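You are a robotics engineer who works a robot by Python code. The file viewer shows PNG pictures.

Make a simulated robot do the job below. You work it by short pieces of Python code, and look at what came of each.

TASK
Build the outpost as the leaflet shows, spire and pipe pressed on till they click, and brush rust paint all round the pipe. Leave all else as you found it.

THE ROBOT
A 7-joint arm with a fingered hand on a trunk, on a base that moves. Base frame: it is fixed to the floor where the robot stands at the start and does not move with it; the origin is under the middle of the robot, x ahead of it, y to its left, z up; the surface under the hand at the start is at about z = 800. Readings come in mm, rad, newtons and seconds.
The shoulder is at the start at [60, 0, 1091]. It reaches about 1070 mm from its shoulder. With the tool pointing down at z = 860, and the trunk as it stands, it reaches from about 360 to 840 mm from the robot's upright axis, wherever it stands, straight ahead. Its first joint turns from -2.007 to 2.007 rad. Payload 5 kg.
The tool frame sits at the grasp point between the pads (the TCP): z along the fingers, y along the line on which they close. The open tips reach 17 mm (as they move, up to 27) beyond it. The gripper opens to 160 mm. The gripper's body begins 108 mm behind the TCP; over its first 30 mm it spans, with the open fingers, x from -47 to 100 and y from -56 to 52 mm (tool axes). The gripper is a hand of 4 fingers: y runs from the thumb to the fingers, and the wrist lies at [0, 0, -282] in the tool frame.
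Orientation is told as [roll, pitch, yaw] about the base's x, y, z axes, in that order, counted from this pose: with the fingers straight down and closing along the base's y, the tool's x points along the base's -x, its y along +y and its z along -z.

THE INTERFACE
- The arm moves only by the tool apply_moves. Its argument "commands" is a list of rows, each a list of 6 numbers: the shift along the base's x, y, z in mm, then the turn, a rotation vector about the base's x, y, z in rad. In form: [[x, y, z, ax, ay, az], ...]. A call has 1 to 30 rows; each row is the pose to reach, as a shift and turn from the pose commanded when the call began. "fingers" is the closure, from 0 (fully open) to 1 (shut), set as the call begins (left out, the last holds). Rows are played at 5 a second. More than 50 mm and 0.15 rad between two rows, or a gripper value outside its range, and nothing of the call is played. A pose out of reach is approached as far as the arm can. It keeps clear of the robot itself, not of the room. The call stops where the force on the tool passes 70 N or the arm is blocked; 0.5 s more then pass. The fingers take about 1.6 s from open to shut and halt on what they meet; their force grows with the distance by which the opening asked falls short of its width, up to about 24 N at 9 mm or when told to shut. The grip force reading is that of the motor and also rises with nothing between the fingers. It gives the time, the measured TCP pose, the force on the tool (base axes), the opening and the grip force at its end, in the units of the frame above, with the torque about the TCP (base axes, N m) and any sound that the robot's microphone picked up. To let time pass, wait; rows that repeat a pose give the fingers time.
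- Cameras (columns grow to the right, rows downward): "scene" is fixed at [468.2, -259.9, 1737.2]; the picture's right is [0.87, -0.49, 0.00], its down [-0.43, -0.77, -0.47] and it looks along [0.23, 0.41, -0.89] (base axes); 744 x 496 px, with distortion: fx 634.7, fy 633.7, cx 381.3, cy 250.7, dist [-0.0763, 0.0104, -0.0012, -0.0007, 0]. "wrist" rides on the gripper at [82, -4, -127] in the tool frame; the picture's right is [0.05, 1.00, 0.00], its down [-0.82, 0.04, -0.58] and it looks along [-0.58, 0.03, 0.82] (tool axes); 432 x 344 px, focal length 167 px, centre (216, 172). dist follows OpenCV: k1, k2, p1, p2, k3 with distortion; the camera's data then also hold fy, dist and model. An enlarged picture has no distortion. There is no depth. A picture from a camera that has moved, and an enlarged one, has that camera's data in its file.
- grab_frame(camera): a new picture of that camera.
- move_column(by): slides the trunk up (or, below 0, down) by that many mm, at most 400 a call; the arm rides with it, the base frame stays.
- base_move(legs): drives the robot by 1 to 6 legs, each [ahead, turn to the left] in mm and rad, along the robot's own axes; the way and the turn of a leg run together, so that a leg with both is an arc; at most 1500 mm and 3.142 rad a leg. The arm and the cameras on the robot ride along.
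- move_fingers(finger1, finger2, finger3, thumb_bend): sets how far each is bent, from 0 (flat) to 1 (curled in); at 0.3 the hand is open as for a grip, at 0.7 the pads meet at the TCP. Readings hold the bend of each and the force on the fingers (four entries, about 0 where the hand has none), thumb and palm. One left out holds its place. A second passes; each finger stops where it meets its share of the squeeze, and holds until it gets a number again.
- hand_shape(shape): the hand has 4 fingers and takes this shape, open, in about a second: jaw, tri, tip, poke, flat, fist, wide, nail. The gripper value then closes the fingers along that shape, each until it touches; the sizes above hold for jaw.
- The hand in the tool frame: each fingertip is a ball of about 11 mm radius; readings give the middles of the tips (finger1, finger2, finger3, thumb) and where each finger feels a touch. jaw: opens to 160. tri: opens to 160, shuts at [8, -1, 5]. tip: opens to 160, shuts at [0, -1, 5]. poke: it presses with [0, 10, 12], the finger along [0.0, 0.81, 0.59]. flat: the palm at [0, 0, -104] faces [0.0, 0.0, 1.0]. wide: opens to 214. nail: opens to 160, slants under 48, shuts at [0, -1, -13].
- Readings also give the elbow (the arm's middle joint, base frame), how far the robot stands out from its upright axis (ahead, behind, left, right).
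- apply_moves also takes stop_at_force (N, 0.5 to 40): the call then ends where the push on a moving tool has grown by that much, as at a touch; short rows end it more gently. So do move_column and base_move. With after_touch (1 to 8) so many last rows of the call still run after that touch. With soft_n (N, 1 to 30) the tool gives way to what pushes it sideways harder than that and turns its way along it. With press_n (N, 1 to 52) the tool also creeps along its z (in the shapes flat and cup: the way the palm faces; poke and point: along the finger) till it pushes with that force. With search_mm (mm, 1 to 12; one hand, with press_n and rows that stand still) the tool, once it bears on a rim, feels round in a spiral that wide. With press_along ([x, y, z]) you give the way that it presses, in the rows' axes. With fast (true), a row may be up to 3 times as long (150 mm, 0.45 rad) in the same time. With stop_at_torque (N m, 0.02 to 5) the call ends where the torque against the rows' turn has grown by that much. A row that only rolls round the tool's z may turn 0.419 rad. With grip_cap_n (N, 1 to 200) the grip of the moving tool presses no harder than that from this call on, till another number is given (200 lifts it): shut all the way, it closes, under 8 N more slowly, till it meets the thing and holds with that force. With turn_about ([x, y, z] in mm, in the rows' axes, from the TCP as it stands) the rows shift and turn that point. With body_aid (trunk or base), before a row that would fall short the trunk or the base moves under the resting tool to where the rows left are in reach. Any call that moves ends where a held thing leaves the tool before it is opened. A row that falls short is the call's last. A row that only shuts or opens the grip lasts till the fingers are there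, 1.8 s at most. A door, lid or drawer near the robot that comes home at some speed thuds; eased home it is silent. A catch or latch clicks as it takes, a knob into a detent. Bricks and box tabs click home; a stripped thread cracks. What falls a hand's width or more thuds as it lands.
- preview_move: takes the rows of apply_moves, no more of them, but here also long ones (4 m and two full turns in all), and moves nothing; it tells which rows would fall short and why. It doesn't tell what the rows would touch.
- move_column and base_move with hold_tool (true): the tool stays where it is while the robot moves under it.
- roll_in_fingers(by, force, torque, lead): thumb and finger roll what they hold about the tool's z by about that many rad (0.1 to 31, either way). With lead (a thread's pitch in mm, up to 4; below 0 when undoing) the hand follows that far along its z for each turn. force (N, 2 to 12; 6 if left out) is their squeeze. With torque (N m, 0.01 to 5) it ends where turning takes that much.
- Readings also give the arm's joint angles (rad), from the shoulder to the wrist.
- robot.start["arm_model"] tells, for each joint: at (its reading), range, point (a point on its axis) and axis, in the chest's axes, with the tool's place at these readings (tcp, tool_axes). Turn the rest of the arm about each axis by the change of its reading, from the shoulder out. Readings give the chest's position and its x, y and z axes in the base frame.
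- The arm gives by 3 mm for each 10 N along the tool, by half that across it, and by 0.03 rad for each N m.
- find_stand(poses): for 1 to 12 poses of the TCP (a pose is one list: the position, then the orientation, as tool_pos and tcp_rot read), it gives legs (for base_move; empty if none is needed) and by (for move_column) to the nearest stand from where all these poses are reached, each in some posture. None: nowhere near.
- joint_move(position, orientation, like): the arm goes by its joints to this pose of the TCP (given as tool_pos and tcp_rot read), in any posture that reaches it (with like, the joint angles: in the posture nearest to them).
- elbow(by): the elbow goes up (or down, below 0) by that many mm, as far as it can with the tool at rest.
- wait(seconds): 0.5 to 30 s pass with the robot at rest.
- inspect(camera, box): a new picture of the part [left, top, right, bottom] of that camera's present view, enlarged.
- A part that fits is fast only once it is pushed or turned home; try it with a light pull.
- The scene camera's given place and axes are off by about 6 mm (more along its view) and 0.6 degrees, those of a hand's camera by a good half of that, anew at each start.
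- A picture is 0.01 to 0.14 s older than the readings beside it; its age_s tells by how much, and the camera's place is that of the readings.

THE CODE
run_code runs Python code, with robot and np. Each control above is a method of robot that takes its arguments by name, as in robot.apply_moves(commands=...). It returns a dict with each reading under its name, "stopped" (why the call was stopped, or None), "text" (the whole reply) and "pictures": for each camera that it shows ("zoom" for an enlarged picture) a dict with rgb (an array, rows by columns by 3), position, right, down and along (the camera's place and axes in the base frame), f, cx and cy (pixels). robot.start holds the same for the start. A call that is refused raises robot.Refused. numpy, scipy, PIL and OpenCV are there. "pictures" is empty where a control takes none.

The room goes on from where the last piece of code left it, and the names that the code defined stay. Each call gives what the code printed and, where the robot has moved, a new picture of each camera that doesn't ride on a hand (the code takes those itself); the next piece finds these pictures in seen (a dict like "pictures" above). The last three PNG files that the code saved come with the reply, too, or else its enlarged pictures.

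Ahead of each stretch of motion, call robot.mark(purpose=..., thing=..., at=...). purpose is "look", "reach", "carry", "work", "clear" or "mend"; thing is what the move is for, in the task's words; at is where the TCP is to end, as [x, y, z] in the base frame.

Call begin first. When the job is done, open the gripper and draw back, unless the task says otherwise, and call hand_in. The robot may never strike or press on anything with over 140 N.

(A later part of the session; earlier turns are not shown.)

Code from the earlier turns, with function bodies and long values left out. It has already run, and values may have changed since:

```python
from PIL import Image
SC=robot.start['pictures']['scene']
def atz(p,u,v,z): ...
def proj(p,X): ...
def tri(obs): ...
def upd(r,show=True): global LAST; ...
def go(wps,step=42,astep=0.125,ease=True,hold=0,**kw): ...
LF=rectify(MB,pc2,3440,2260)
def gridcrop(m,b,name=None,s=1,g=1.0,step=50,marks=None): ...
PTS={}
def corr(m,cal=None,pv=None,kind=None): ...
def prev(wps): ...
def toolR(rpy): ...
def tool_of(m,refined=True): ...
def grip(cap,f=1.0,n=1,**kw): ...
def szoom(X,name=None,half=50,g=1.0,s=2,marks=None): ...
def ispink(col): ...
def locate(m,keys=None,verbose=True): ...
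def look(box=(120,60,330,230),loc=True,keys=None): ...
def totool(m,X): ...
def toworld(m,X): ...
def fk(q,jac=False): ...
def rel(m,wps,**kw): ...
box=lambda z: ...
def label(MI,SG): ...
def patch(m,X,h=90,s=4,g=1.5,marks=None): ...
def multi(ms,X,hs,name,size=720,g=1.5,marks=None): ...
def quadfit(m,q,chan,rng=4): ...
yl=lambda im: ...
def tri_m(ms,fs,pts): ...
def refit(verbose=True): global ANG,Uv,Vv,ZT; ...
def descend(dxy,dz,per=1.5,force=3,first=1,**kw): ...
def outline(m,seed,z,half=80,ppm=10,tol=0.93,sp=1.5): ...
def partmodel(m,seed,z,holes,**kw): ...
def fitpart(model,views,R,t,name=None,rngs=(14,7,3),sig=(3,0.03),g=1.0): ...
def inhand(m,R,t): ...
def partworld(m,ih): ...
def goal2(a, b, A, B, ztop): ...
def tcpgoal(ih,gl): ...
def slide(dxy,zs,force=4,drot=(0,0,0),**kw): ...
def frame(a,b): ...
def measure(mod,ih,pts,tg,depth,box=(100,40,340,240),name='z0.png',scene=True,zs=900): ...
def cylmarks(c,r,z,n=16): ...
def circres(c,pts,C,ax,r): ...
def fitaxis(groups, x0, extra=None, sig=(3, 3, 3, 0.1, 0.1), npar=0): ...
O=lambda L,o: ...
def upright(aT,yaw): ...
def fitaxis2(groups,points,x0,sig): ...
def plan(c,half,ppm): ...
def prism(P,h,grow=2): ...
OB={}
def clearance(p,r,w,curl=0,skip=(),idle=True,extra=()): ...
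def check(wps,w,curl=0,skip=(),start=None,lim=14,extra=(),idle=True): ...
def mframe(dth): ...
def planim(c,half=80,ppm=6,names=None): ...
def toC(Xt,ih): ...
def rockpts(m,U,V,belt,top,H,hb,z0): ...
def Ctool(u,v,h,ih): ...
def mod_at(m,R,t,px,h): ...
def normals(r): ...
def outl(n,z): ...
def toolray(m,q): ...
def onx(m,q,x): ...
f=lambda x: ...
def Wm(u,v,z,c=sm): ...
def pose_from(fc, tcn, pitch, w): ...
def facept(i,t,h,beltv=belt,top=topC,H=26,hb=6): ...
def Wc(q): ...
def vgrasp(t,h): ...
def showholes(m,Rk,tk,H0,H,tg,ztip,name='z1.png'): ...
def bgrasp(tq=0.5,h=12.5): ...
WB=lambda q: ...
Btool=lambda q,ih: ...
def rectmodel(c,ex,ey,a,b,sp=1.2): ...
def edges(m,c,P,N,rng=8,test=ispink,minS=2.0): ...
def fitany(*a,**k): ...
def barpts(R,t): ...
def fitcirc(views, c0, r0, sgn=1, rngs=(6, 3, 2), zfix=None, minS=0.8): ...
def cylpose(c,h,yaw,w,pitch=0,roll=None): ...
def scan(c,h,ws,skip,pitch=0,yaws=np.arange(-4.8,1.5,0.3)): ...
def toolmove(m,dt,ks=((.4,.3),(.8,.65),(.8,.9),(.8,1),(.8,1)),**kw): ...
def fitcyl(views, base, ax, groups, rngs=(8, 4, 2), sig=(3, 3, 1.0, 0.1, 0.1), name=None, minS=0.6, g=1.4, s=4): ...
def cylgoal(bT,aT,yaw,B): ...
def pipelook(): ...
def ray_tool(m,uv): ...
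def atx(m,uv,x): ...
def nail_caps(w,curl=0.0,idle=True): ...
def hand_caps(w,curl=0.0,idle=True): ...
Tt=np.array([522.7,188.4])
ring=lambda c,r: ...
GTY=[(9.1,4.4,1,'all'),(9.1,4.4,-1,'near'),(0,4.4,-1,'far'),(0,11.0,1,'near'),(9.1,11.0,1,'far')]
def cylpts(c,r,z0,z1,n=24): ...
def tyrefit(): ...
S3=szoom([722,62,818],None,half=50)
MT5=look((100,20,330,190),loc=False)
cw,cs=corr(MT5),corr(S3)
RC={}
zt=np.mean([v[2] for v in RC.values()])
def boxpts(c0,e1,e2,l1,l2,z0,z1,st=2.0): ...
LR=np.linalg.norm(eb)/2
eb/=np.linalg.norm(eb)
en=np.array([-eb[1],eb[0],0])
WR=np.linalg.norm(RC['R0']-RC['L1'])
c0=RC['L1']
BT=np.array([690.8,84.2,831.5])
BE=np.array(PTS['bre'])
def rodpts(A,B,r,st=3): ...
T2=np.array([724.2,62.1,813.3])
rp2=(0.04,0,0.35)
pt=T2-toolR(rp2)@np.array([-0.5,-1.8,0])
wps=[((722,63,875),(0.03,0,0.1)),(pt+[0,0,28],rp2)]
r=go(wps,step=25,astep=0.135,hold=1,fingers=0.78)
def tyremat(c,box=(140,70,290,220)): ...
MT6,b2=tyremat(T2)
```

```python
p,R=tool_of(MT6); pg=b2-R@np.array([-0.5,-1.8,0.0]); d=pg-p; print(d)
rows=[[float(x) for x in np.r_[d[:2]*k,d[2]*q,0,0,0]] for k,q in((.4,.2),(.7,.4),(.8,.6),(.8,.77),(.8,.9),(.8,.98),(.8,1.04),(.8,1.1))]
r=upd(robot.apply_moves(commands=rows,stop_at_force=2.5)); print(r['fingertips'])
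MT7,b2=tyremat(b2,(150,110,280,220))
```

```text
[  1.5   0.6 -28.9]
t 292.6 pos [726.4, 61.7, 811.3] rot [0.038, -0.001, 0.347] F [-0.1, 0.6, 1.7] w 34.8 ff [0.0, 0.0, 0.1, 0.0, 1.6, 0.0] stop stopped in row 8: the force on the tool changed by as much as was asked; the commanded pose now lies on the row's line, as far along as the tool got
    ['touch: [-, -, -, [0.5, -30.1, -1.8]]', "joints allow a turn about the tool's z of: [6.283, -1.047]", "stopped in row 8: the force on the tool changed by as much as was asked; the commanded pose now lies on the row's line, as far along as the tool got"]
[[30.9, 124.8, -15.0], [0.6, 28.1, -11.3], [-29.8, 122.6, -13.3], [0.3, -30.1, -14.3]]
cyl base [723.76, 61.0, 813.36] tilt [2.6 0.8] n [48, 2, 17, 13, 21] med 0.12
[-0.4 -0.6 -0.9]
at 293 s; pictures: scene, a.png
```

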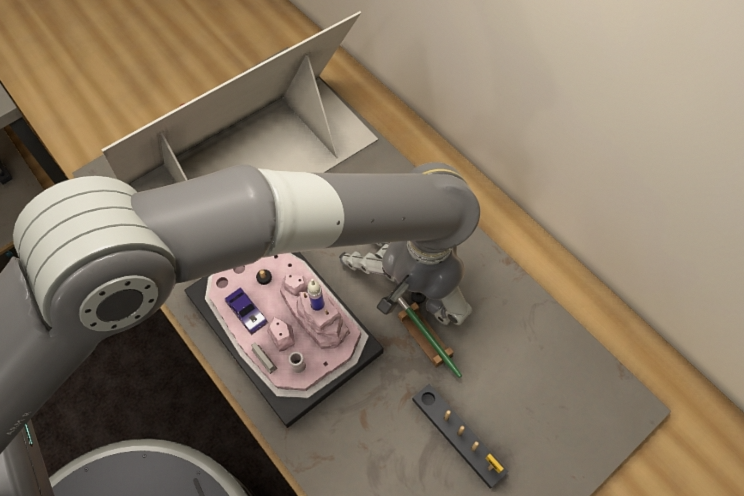

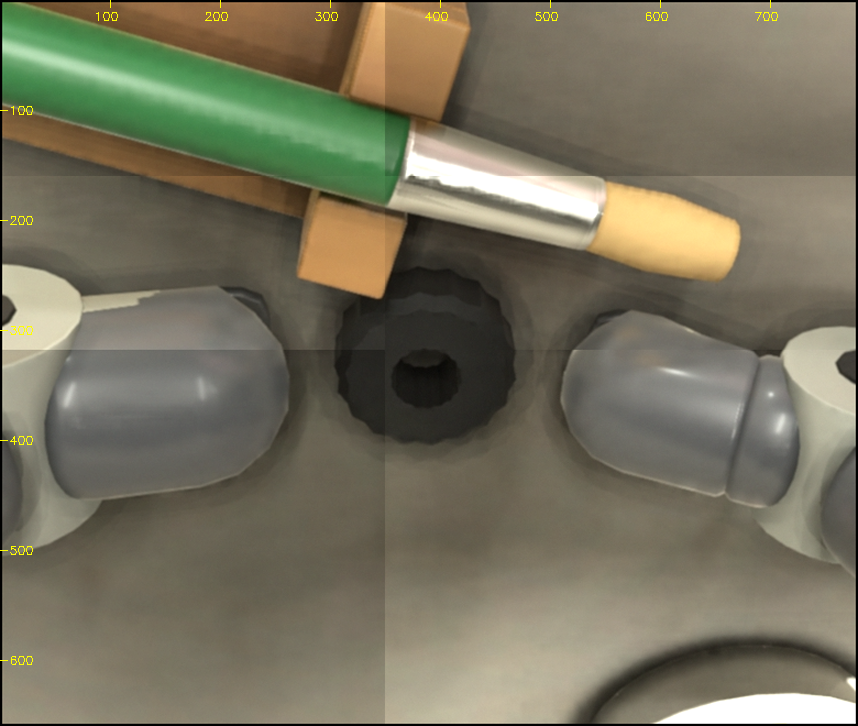

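```python
r=grip(5,press_n=3); normals(r)
m=look((160,120,270,210),loc=False); gridcrop(m,[0,0,9999,9999],'a.png',1.4,1.7,100)
```

```text
t 294.7 pos [723.3, 64.3, 810.9] rot [0.052, -0.003, 0.348] F [-0.6, 2.6, 4.7] w 18.1 ff [1.6, 3.5, 3.1, 0.0, 3.4, 0.0] stop None
    ['touch: [[30.2, 109.6, 5.9], [-0.4, 9.6, -9.0], [-30.7, 107.5, 5.2], [0.5, -13.9, -9.4]]', "joints allow a turn about the tool's z of: [6.283, -1.047]"]
   grip 5.2 [[30.2, 110.5, -2.4], [0.8, 17.9, -12.0], [-30.2, 108.6, -2.9], [0.6, -23.9, -13.9]] [0.13, 0.72, 0.16, 0.54]
  tip 1 len 8.9 side -8 down 20
  tip 3 len 11.0 side -1 down 24
at 295 s; pictures: scene, a.png
```

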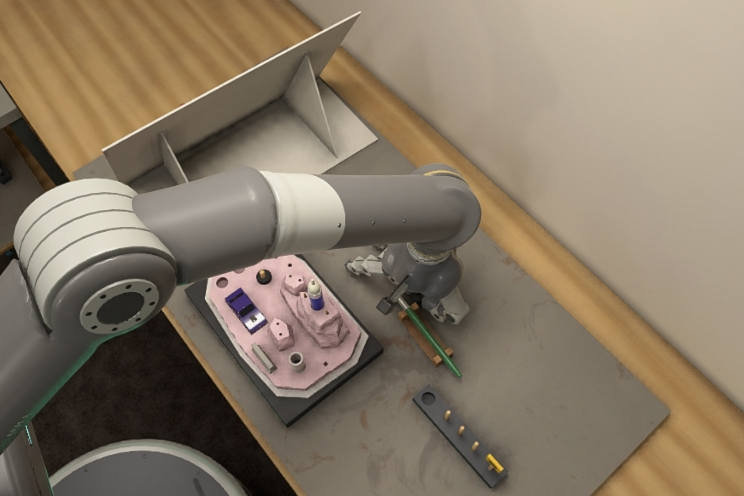

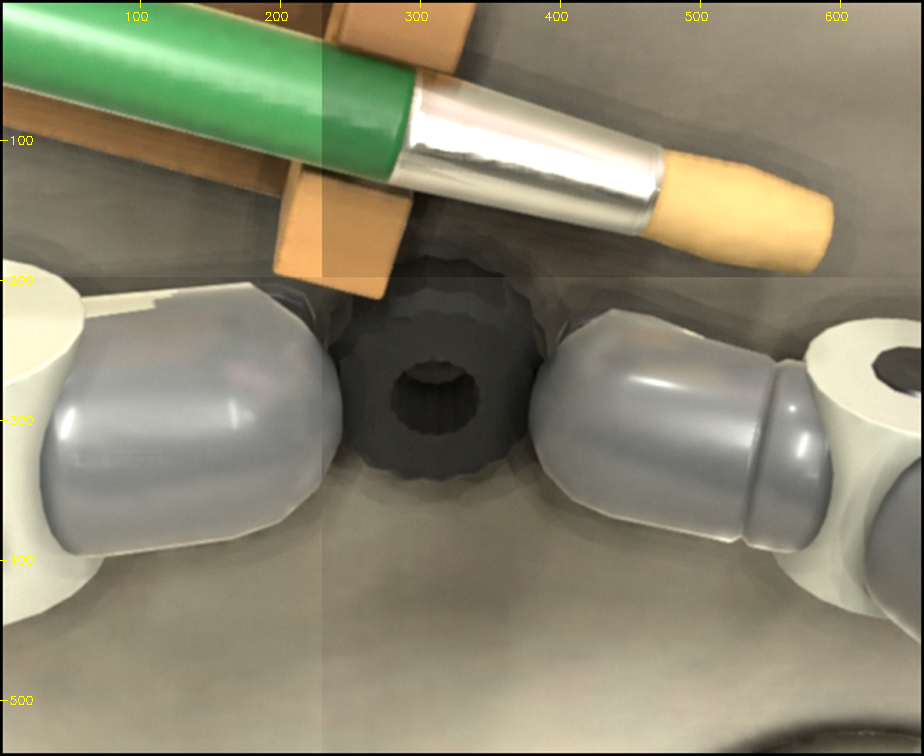

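```python
r=upd(robot.apply_moves(commands=[[0,0,2,0,0,0],[0,0,4.2,0,0,0],[0,0,4.2,0,0,0]],fingers=0.85)); print(r['fingertips'])
MT7,b2=tyremat(b2,(150,110,280,220))
```

```text
t 295.8 pos [724.5, 63.4, 814.1] rot [0.043, 0.0, 0.348] F [0.5, 0.0, 1.5] w 21.3 ff [1.5, 0.0, 0.4, 0.0, 0.1, 0.1] stop None
    ['touch: [[30.3, 109.0, 7.6], -, [-30.1, 108.5, 7.5], -]', "joints allow a turn about the tool's z of: [6.283, -1.047]"]
[[30.2, 110.1, -2.9], [0.3, 19.9, -11.0], [-30.2, 108.6, -2.9], [-0.3, -26.0, -14.5]]
cyl base [724.18, 59.82, 813.36] tilt [-0.3  0.7] n [26, 10, 9, 7, 14] med 0.27
[ 0.2 -1.2  0.5]
at 296 s; pictures: scene, a.png
```

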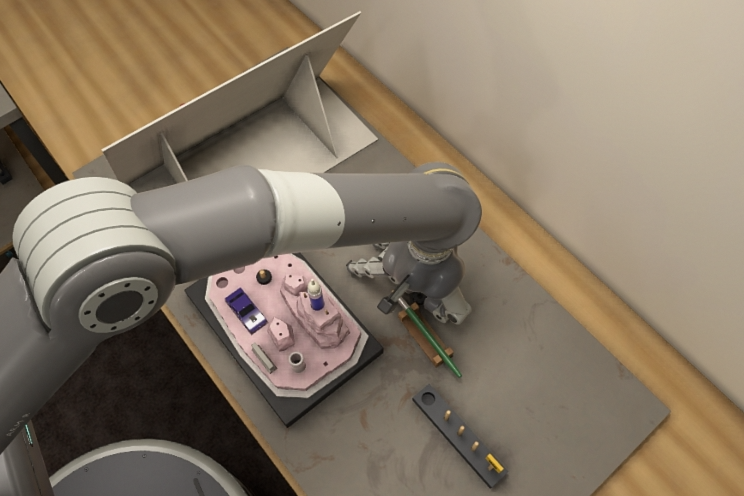

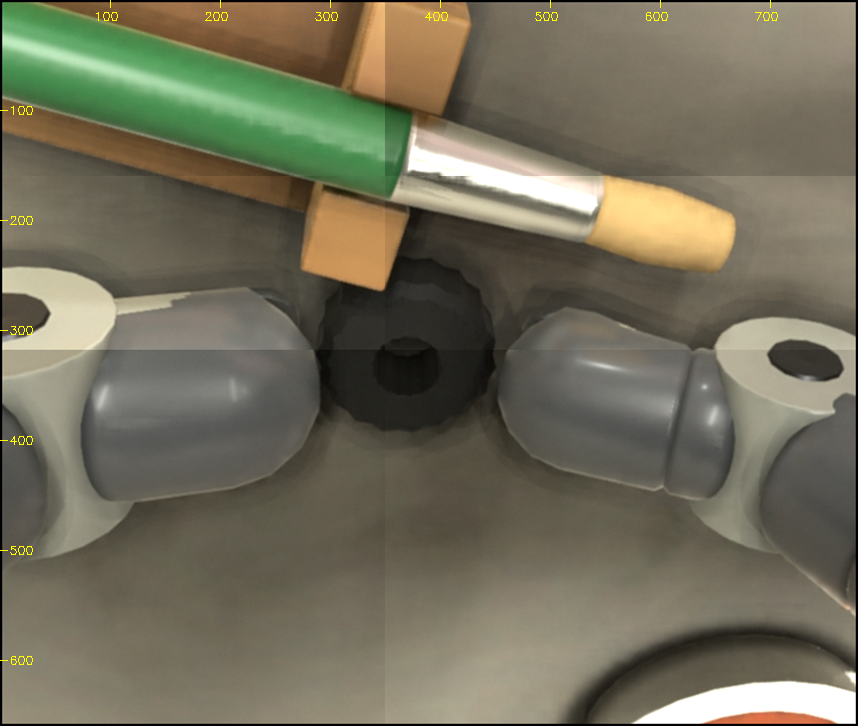

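```python
r=upd(robot.apply_moves(commands=[[0,0,1.3,0,0,0]]*3,fingers=1.0,grip_cap_n=5)); print(r['fingertips'],r['grip_force']); normals(r)
m=look((160,120,270,210),loc=False); gridcrop(m,[0,0,9999,9999],'a.png',1.4,1.7,100)
```

```text
t 296.9 pos [724.5, 63.4, 815.3] rot [0.038, -0.002, 0.346] F [-0.9, 0.6, 2.3] w 15.6 ff [0.8, 4.6, 0.4, 0.1, 4.1, 0.0] stop None
    ['mean force: [-0.01, 0.02, 0.79]', 'touch: [[30.2, 108.0, 8.5], [0.0, 9.6, -3.2], [-29.3, 108.3, 7.4], [1.0, -13.0, -6.5]]', "joints allow a turn about the tool's z of: [6.283, -1.047]"]
[[30.3, 108.0, -2.4], [-0.1, 16.9, -11.0], [-30.5, 108.2, -1.2], [-0.1, -22.6, -14.0]] 5.0
  tip 1 len 10.7 side 1 down 47
  tip 3 len 12.2 side 7 down 38
at 297 s; pictures: scene, a.png
```

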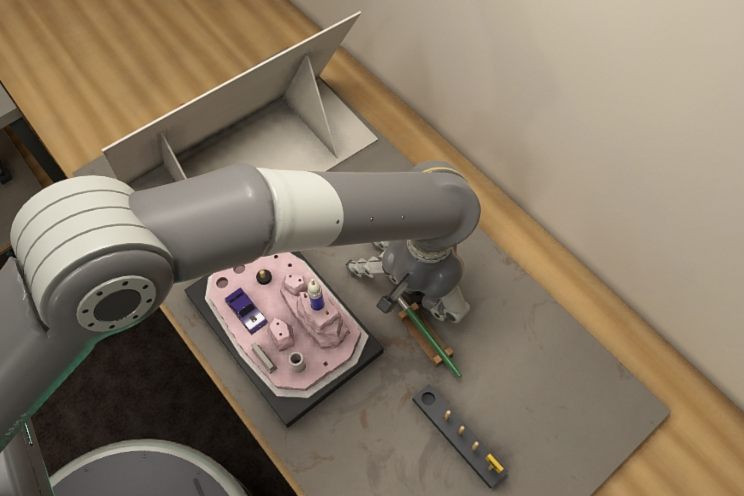

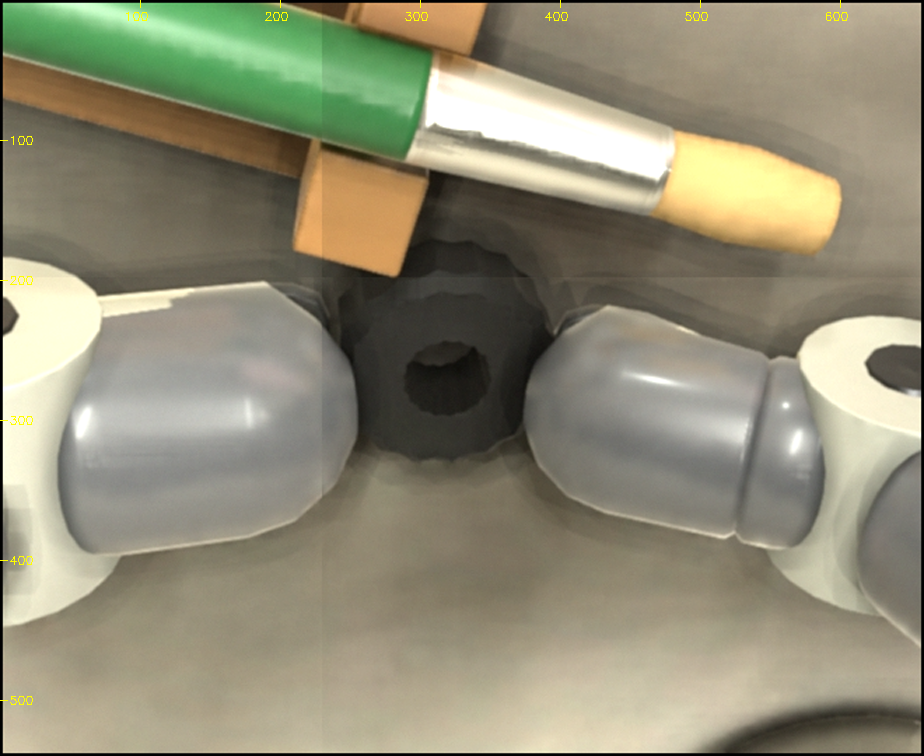

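```python
robot.mark(purpose='carry',thing='second tyre',at=[524,190,868])
r=upd(robot.apply_moves(commands=[[0,0,z,0,0,0] for z in (3,9,15)])); print(r['fingertips'])
r=upd(robot.wait(seconds=2.5)); print(r['fingertips'])
m=look((160,120,270,210),loc=False); p,R=tool_of(m)
S=szoom([724,60,832],None,half=30)
bw,aw=fitcyl([m,S],p+R@np.array([-0.5,-2.0,2.6]),R@np.array([0,0.1,-1]),GTY,rngs=(10,5,2),sig=(2,3,1,0.1,0.15),name='b.png',minS=0.3,g=2.0)
bT=totool(m,bw); aT=aw@R; print(np.round(bT,2).tolist(),np.round(aT,3).tolist())
```

```text
t 298.0 pos [725.5, 62.9, 830.7] rot [0.038, -0.002, 0.346] F [-0.5, 0.4, 0.7] w 15.0 ff [0.0, 4.3, 0.1, 0.0, 4.0, 0.0] stop None
    ['touch: [-, [0.4, 9.7, -2.7], -, [0.8, -12.9, -6.2]]', "joints allow a turn about the tool's z of: [6.283, -1.047]"]
[[30.0, 106.0, -0.3], [-0.1, 16.9, -11.0], [-30.1, 105.8, -1.6], [-0.1, -22.6, -14.0]]
t 300.5 pos [725.4, 63.0, 830.2] rot [0.038, -0.002, 0.346] F [-0.7, 0.6, 0.6] w 15.0 ff [0.0, 4.3, 0.0, 0.0, 3.9, 0.0] stop None
    ['mean force: [0.08, -0.22, 0.06]', 'touch: [-, [-0.7, 10.0, -3.5], -, [0.6, -12.7, -5.2]]']
[[30.0, 106.0, -0.3], [-0.1, 16.9, -11.0], [-30.1, 105.8, -1.6], [-0.1, -22.6, -14.0]]
cyl base [723.4, 59.18, 830.37] tilt [-16.   94.3] n [48, 4, 18, 16, 16, 35, 15, 18, 17, 10] med 0.11
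[1.48, -2.62, -0.13] [-0.018, 0.133, -0.991]
at 300 s; pictures: scene, b.png
```

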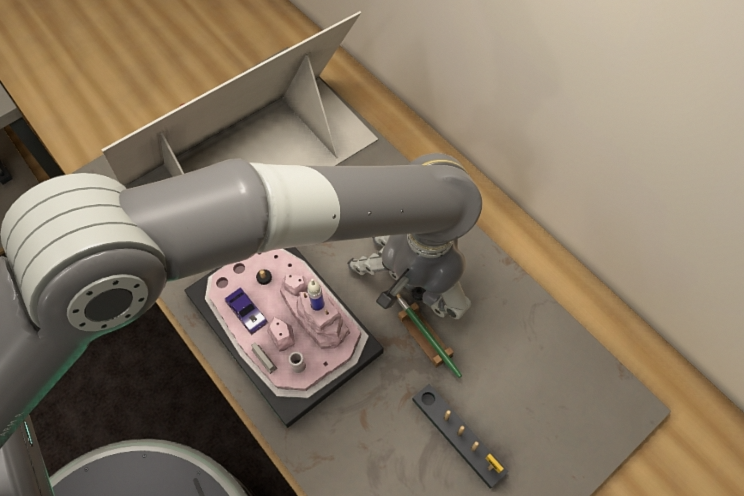

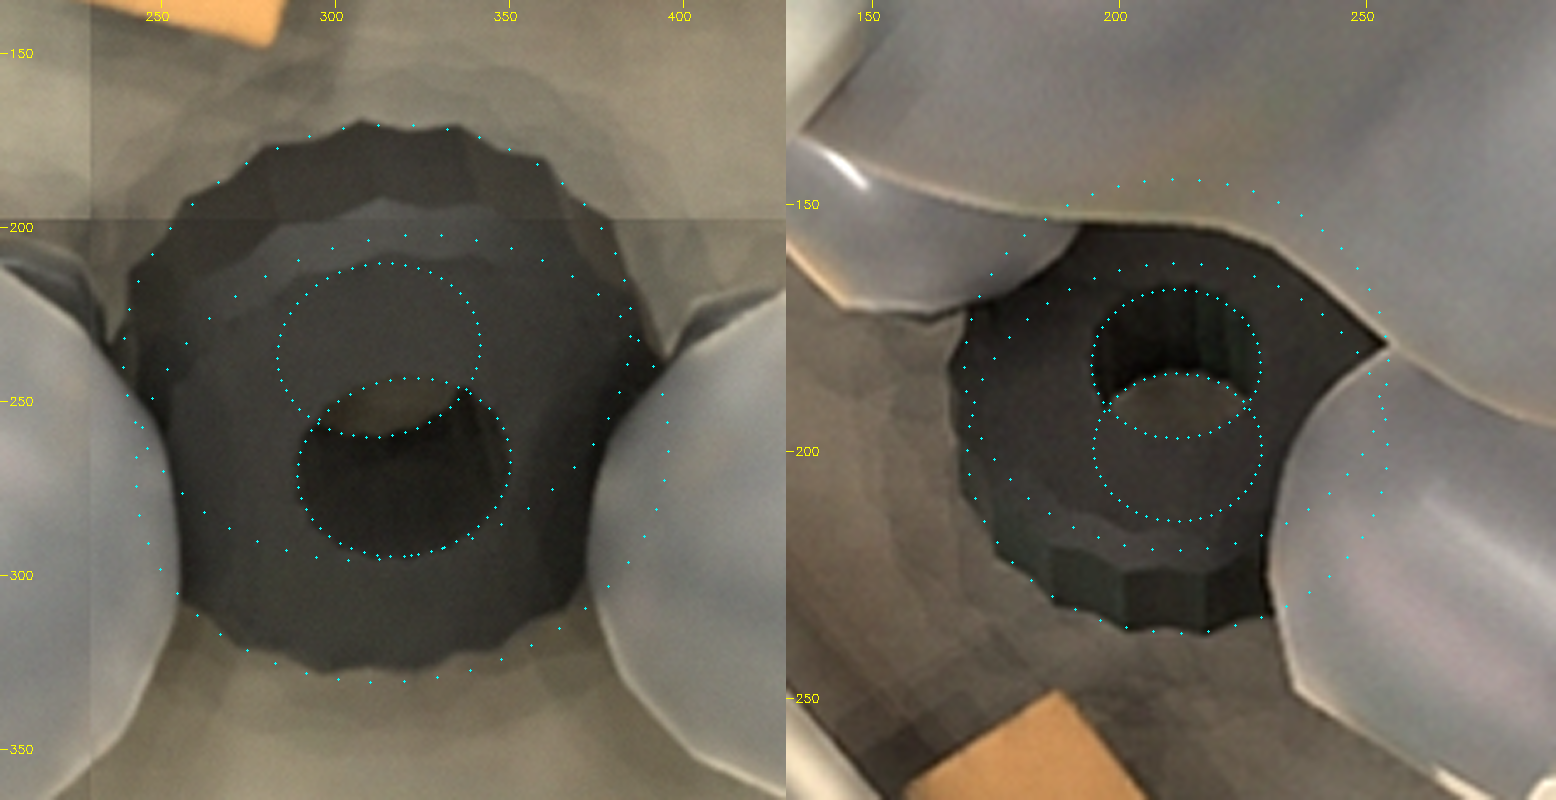

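```python
bT=np.array([0.0,-2.6,2.0])
for zb in (869,):
  for yaw in np.arange(-2.0,1.3,0.15):
    p,rp=cylgoal(bT,aT,yaw,np.r_[Tt,zb]); cl={}
    for w,cu in ((15,1.3),(15,1.65),(28,0)):
        for n,v in clearance(p,rp,w,cu,skip=('tpost','tyre2','tyre1')).items():
            if n not in cl or v[0]<cl[n][0]: cl[n]=v
    print('%.2f'%yaw,[(n,round(float(v[0]),1),v[1]) for n,v in sorted(cl.items(),key=lambda kv:kv[1][0])[:4]])
```

```text
-2.00 [('rockD', 2.0, 'idlem-30'), ('rockB', 2.9, 'f2tip'), ('slab', 4.2, 'idle-30'), ('car', 11.5, 'thtip')]
-1.85 [('rockB', 7.5, 'f2tip'), ('car', 8.7, 'thtip'), ('slab', 9.6, 'f2tip'), ('base', 12.5, 'thtip')]
-1.70 [('car', 6.7, 'thtip'), ('rockB', 11.6, 'f2tip'), ('base', 12.5, 'thtip'), ('slab', 12.7, 'f2tip')]
-1.55 [('car', 4.5, 'thtip'), ('base', 12.5, 'thtip'), ('rockB', 15.3, 'f2tip'), ('slab', 16.0, 'f2tip')]
-1.40 [('car', 0.7, 'thtip'), ('base', 12.5, 'thtip'), ('slab', 18.5, 'f2tip'), ('rockB', 18.9, 'f2tip')]
-1.25 [('car', -1.6, 'thtip'), ('base', 12.6, 'thtip'), ('slab', 20.8, 'f2tip'), ('rockB', 21.6, 'f2tip')]
-1.10 [('car', -1.6, 'thtip'), ('base', 12.6, 'thtip'), ('slab', 23.1, 'f2tip'), ('rockB', 24.1, 'f2tip')]
-0.95 [('car', -1.3, 'thtip'), ('base', 12.5, 'thtip'), ('slab', 25.4, 'f2tip'), ('rockB', 26.5, 'f2tip')]
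-0.80 [('car', -1.1, 'thmid'), ('base', 12.5, 'thtip'), ('slab', 23.1, 'thtip'), ('rockB', 28.9, 'f2tip')]
-0.65 [('car', -1.0, 'thmid'), ('base', 12.5, 'thtip'), ('slab', 19.8, 'thtip'), ('rockC', 22.4, 'thmid')]
-0.50 [('car', 1.9, 'thmid'), ('base', 12.5, 'thtip'), ('slab', 15.8, 'thtip'), ('rockC', 16.1, 'thmid')]
-0.35 [('car', 7.4, 'thmid'), ('rockC', 9.8, 'thmid'), ('slab', 11.1, 'thtip'), ('base', 12.4, 'thtip')]
-0.20 [('slab', 6.0, 'thtip'), ('rockC', 6.7, 'thmid'), ('base', 12.4, 'thtip'), ('rockB', 12.8, 'thtip')]
-0.05 [('slab', 0.8, 'thtip'), ('rockB', 7.1, 'thtip'), ('rockC', 8.5, 'thmid'), ('base', 12.6, 'thtip')]
0.10 [('slab', -3.9, 'thtip'), ('rockB', 0.9, 'thtip'), ('rockA', 4.0, 'thprox'), ('rockD', 5.1, 'thprox')]
0.25 [('rockA', -7.0, 'thprox'), ('slab', -6.2, 'thtip'), ('rockB', -5.6, 'thtip'), ('rockD', -1.6, 'thmid')]
0.40 [('rockA', -15.5, 'thprox'), ('rockB', -12.3, 'thmid'), ('dowels', -7.3, 'thprox'), ('slab', -6.5, 'thtip')]
0.55 [('rockB', -12.9, 'thtip'), ('rockA', -9.2, 'thprox'), ('slab', -6.8, 'thtip'), ('dowels', -3.3, 'thprox')]
0.70 [('rockB', -13.3, 'thmid'), ('slab', -6.9, 'thtip'), ('rockA', 1.6, 'thprox'), ('rockD', 1.8, 'thprox')]
0.85 [('rockB', -13.5, 'thmid'), ('slab', -6.6, 'thtip'), ('rockD', 6.3, 'thprox'), ('base', 12.1, 'idle30')]
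1.00 [('rockB', -7.1, 'thtip'), ('slab', -5.7, 'thmid'), ('base', 12.4, 'thtip'), ('rockD', 14.3, 'thprox')]
1.15 [('slab', -2.0, 'thmid'), ('rockB', -1.8, 'thtip'), ('base', 12.5, 'thtip'), ('car', 18.7, 'f2tip')]
at 300 s; pictures: none, as the robot has not moved
```

```python
pg,rg=cylgoal(bT,aT,-0.32,np.r_[Tt,885.5]); print(pg,rg)
wps=[((724,70,865),(0.05,0,0.3)),((685,150,910),(0.09,0,0.0)),((620,200,915),rg),((560,200,910),rg),((pg[0]+6,pg[1]+1,pg[2]+10),rg),(pg,rg)]
check(wps,15,1.4,skip=('tyre2',),lim=25); print(prev(wps))
```

```text
[523.4 190.6 887.8] (np.float64(0.13323924303030352), np.float64(-0.018190775976665723), -0.32)
clear: {'tpost': (10.4, 'thnail', [523, 191, 888]), 'rockB': (12.1, 'thmid', [547, 197, 905]), 'tower': (13.2, 'thprox', [593, 200, 913]), 'rest': (14.3, 'thnail', [724, 64, 838]), 'brush': (17.2, 'f2tip', [724, 64, 838]), 'dowels': (19.1, 'thprox', [577, 200, 911]), 'slab': (19.8, 'thtip', [523, 191, 888]), 'tyre1': (21.2, 'thnail', [523, 191, 888]), 'car': (21.3, 'thmid', [523, 191, 888]), 'rockA': (22.7, 'thmid', [569, 200, 911]), 'rockC': (23.3, 'thmid', [523, 191, 888])}
every row is in reach
at 300 s; pictures: scene
```

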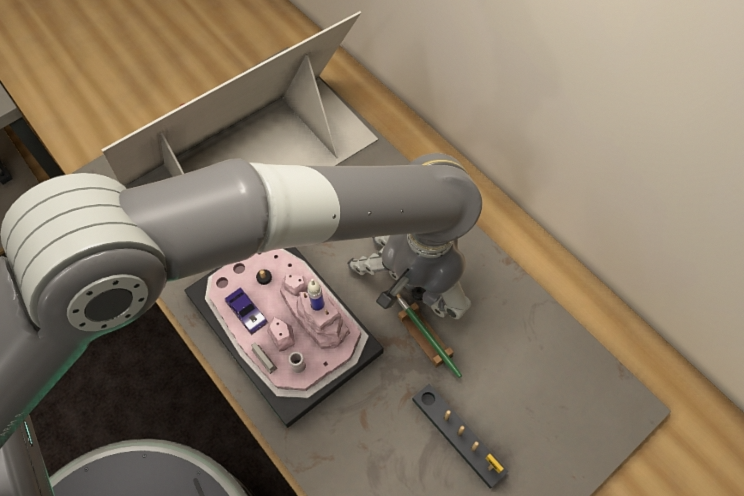

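```python
wps=[((724,70,865),(0.05,0,0.3)),((688,158,910),(0.08,0,0.0)),((625,214,915),(0.1,0,-0.32)),((555,212,912),rg),((pg[0]+4,pg[1]+4,pg[2]+12),rg),(pg,rg)]
check(wps,15,1.4,skip=('tyre2',),lim=25)
r=go(wps,step=30,astep=0.1,hold=1)
assert r['stopped'] is None
def tyrefit(box=(110,60,330,230)):
    m=look(box); S=szoom(np.r_[Tt,875],None,half=45); locate(S); p,R=tool_of(m)
    bw,aw=fitcyl([m,S],p+R@bT,R@aT,GTY,rngs=(8,4,2),sig=(3,3,3,0.1,0.1),name='b.png',minS=0.3,g=2.0)
    gridcrop(m,[0,0,9999,9999],'a.png',0.9,1.2,100,marks=[proj(corr(m),X) for X in (PTS['Tt'],np.r_[Tt,864.3])])
    print('in tool',np.round(totool(m,bw),2).tolist(),np.round(aw@R,3).tolist(),'err',np.round(Tt-bw[:2],2).tolist()); return m,bw,aw
m,bw,aw=tyrefit()
```

```text
clear: {'tpost': (10.4, 'thnail', [523, 191, 888]), 'rest': (14.4, 'thnail', [724, 64, 838]), 'rockB': (17.2, 'thmid', [563, 212, 912]), 'brush': (17.3, 'f2tip', [724, 64, 838]), 'slab': (19.8, 'thtip', [523, 191, 888]), 'tyre1': (21.2, 'thnail', [523, 191, 888]), 'car': (21.3, 'thmid', [523, 191, 888]), 'rockC': (23.3, 'thmid', [523, 191, 888])}
t 303.5 pos [522.1, 191.1, 886.0] rot [0.134, -0.015, -0.321] F [-0.2, 0.6, 0.7] w 15.5 ff [0.1, 4.6, 0.0, 0.0, 4.1, 0.0] stop None
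    ['touch: [-, [0.4, 9.6, -3.6], -, [0.1, -13.8, -7.3]]', "joints allow a turn about the tool's z of: [5.934, -2.443]"]
locate n 106 med 0.23 pv [ 0.4 -1.1  0.3] [-1.1 -2.9  4.4]
locate n 68 med 0.25 pv [ 0.1  0.1 -0.3] [-0.4 -2.   3.5]
cyl base [520.81, 187.43, 885.49] tilt [-28.5 -28.7] n [29, 17, 17, 8, 19, 29, 1, 10, 9, 9] med 0.13
in tool [0.01, -3.18, 1.98] [0.002, 0.1, -0.995] err [1.89, 0.97]
at 304 s; pictures: scene, b.png, a.png
```

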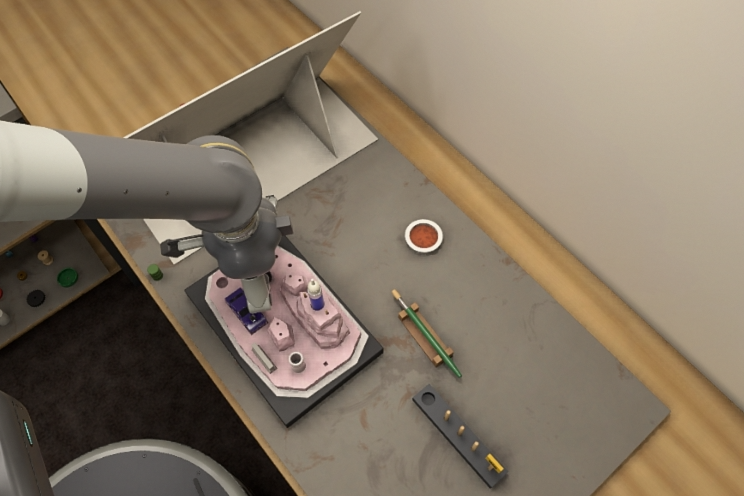

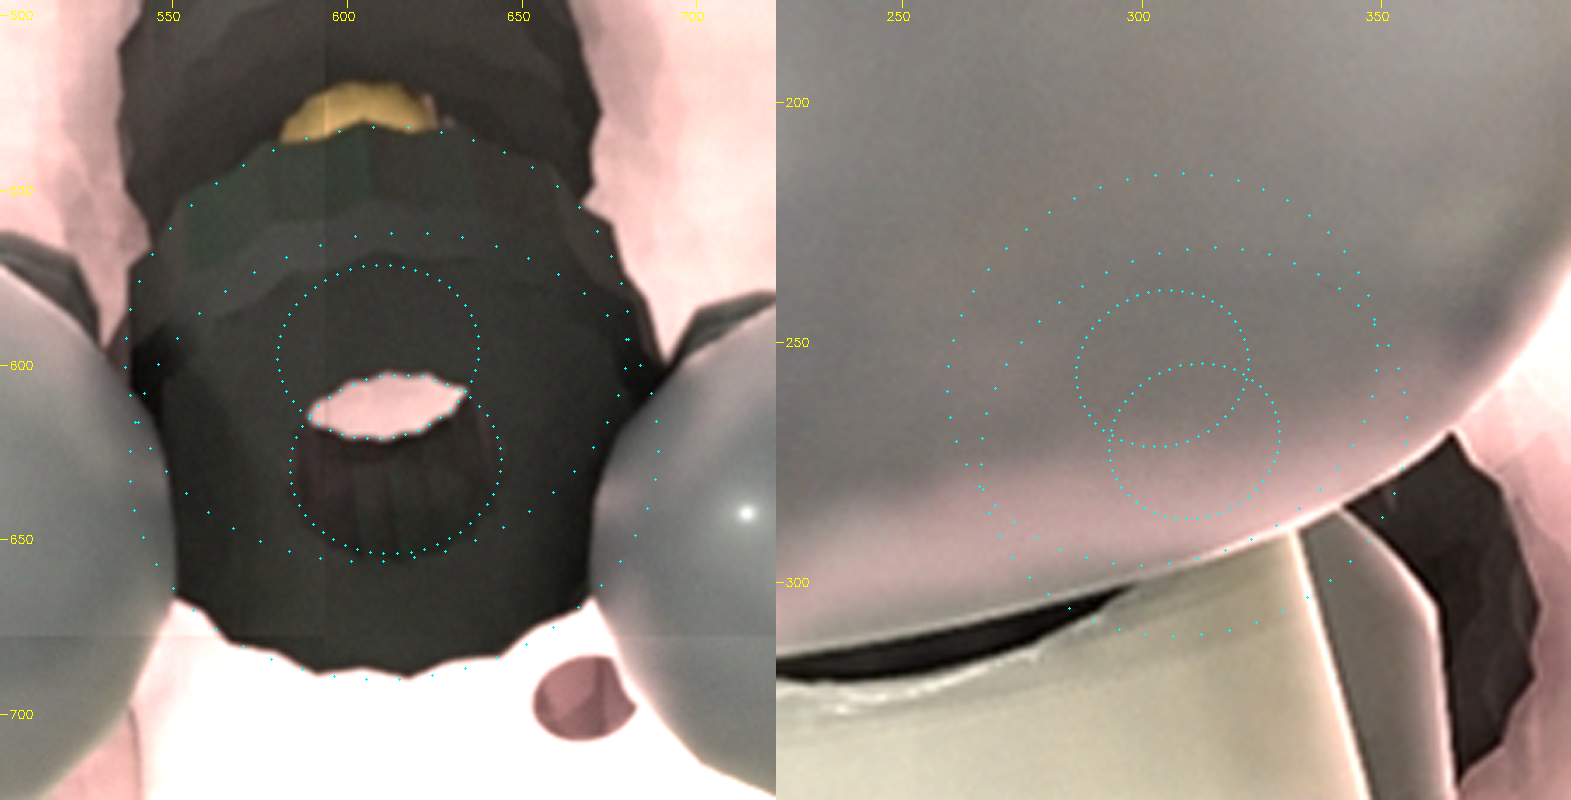

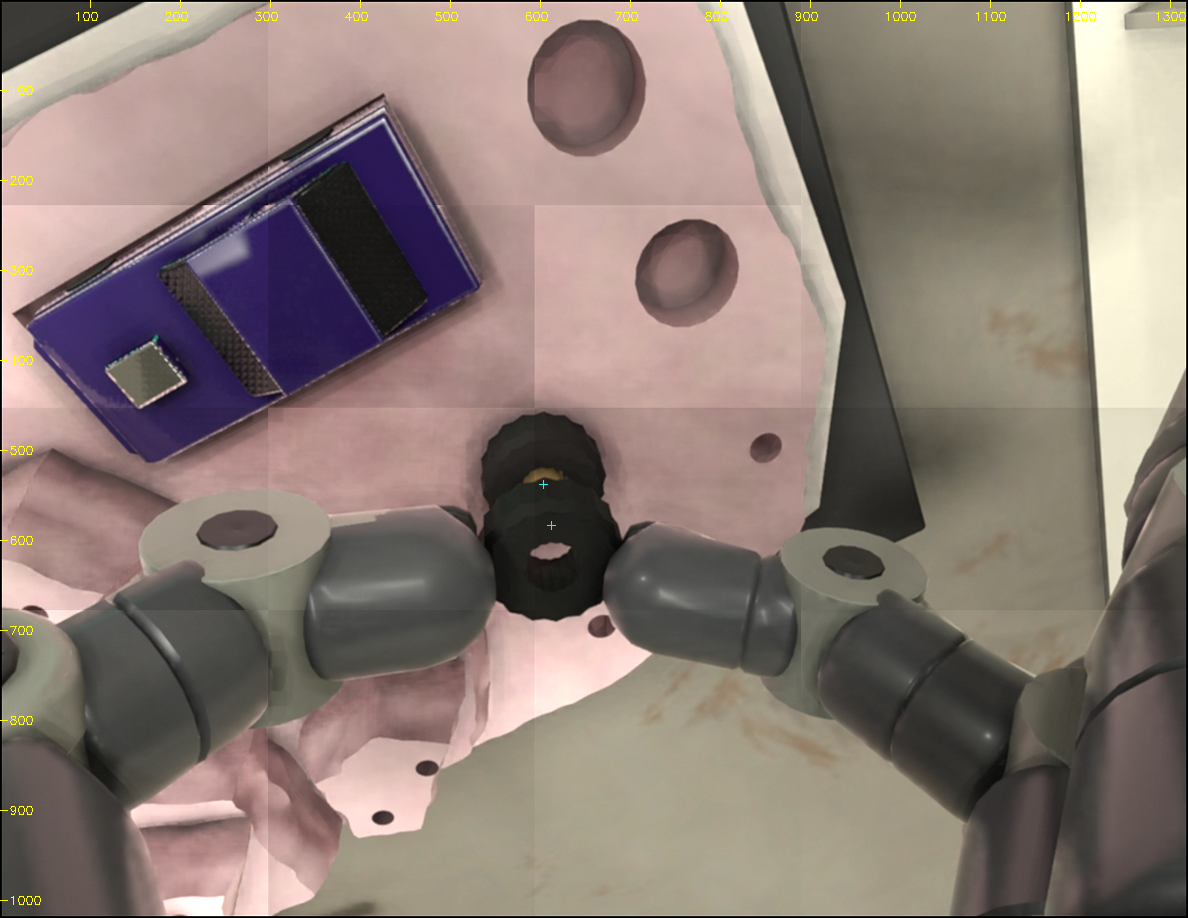

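```python
def tyrefit(box=(110,60,330,230)):
    m=look(box); p,R=tool_of(m)
    bw,aw=fitcyl([m],p+R@bT,R@aT,GTY,rngs=(6,3,2),sig=(2,2,0.5,0.1,0.1),name='b.png',minS=0.3,g=2.0)
    print('in tool',np.round(totool(m,bw),2).tolist(),np.round(aw@R,3).tolist(),'err',np.round(Tt-bw[:2],2).tolist()); return m,bw,aw
bT=np.array([0,-3.1,2.0]); aT=np.array([0,0.105,-0.994])
e=(Tt-bw[:2])*0.7
r=upd(robot.apply_moves(commands=[[float(e[0]*k),float(e[1]*k),-z,0,0,0] for k,z in((.6,1.5),(1,3.2),(1,4.2),(1,4.2))],stop_at_force=3))
m,bw,aw=tyrefit()
```

```text
t 304.8 pos [525.0, 193.3, 882.7] rot [0.134, -0.014, -0.321] F [0.3, 0.2, -0.4] w 15.5 ff [0.0, 4.6, 0.0, 0.1, 4.2, 0.0] stop None
    ['touch: [-, [-0.1, 10.2, -3.2], -, [1.5, -13.8, -6.5]]', "joints allow a turn about the tool's z of: [5.934, -2.443]"]
locate n 109 med 0.23 pv [-0.2  1.   1.6] [ 0.6 -1.1  4.4]
cyl base [523.67, 189.15, 881.11] tilt [-31.2 -35.4] n [15, 18, 18, 8, 18] med 0.09
in tool [-0.12, -3.14, 2.28] [0.003, 0.091, -0.996] err [-0.97, -0.75]
at 305 s; pictures: scene, b.png
```

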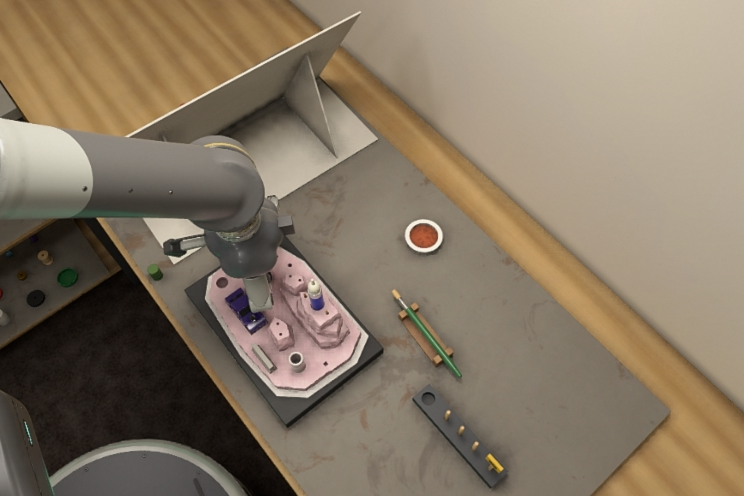

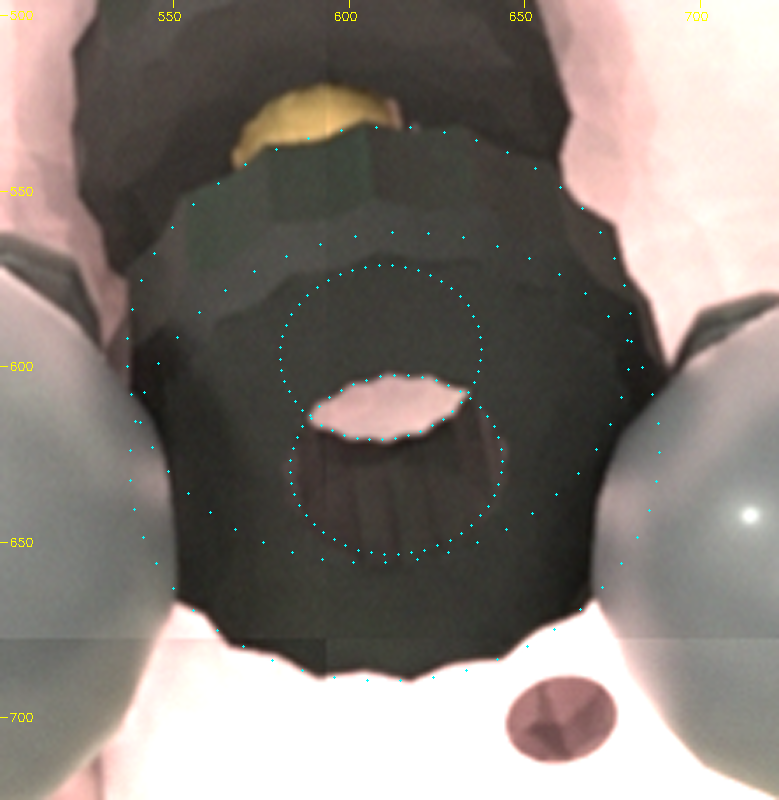

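```python
r=slide((-0.4,-0.3),[1.5,3,4.5,6,8.5,11,13],force=2.5); print(r['fingertips'])
m=look((150,110,280,220),loc=False); gridcrop(m,[0,0,9999,9999],'a.png',1.2,1.5,100)
```

```text
t 306.7 pos [524.2, 192.7, 869.0] rot [0.134, -0.014, -0.321] F [1.0, -0.1, -0.2] w 15.6 ff [0.0, 4.5, 0.0, 0.0, 4.1, 0.0] stop None
    ['touch: [-, [0.4, 8.9, -2.1], -, [0.2, -14.0, -7.0]]', "joints allow a turn about the tool's z of: [5.934, -2.443]"]
[[29.7, 104.8, 1.7], [-0.3, 16.2, -12.2], [-30.8, 104.9, -0.4], [-0.1, -22.6, -14.0]]
at 307 s; pictures: scene, a.png
```

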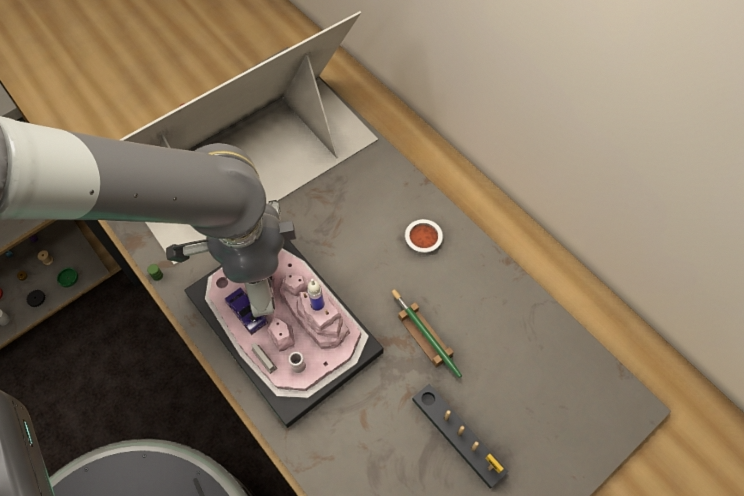

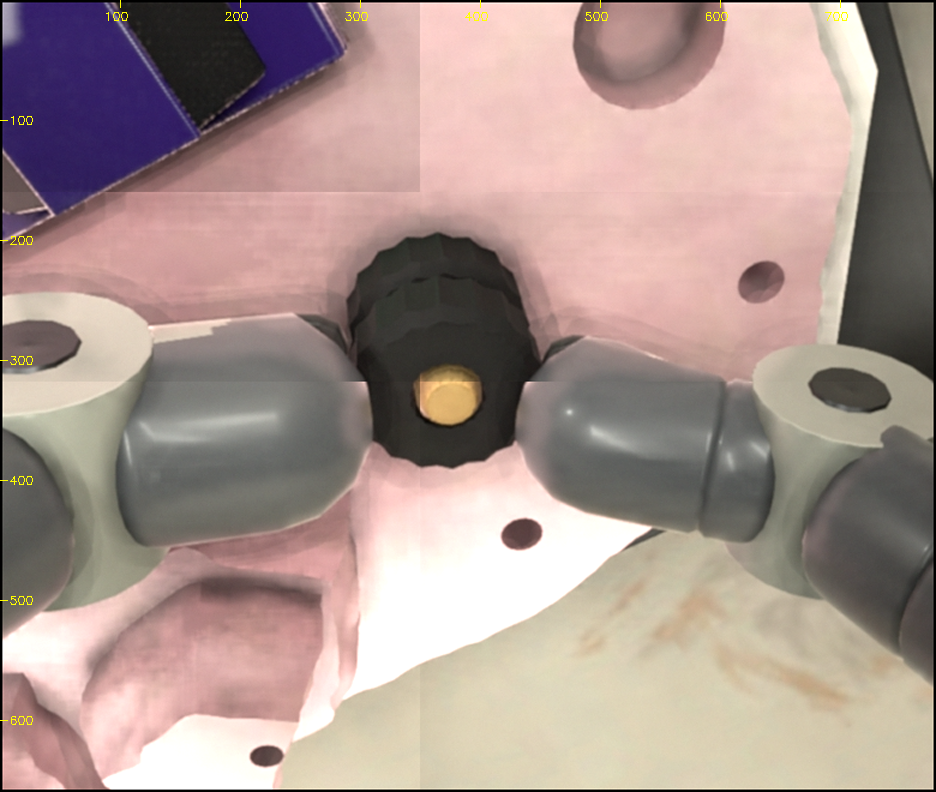

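```python
robot.mark(purpose='clear',thing='second tyre',at=[520,200,930])
r=upd(robot.apply_moves(commands=[[0,0,0,0,0,0]],fingers=0.83)); print(r['fingertips'])
m=look((150,110,280,220),loc=False); gridcrop(m,[0,0,9999,9999],'a.png',1.0,1.5,100)
print(atz(SC,155,272,823))
SG=szoom([366,310,823],None,half=30); gridcrop(SG,[0,0,9999,9999],'b.png',2.2,1.5,20)
Image.fromarray(LF[1320:1500,280:860]).resize((1160,360),Image.LANCZOS).save('c.png')
```

```text
t 308.1 pos [524.3, 192.7, 869.2] rot [0.134, -0.014, -0.321] F [0.2, -0.6, 0.6] w 27.4 ff [0.0, 0.0, 0.0, 0.0, 0.0, 0.0] stop None
    ['mean force: [0.08, 0.22, -0.28]', "joints allow a turn about the tool's z of: [5.934, -2.443]"]
[[29.3, 124.2, -14.1], [-0.7, 23.7, -10.3], [-29.9, 121.8, -11.9], [0.3, -26.8, -14.9]]
[366.5 304.2 823. ]
at 308 s; pictures: scene, a.png, b.png, c.png
```

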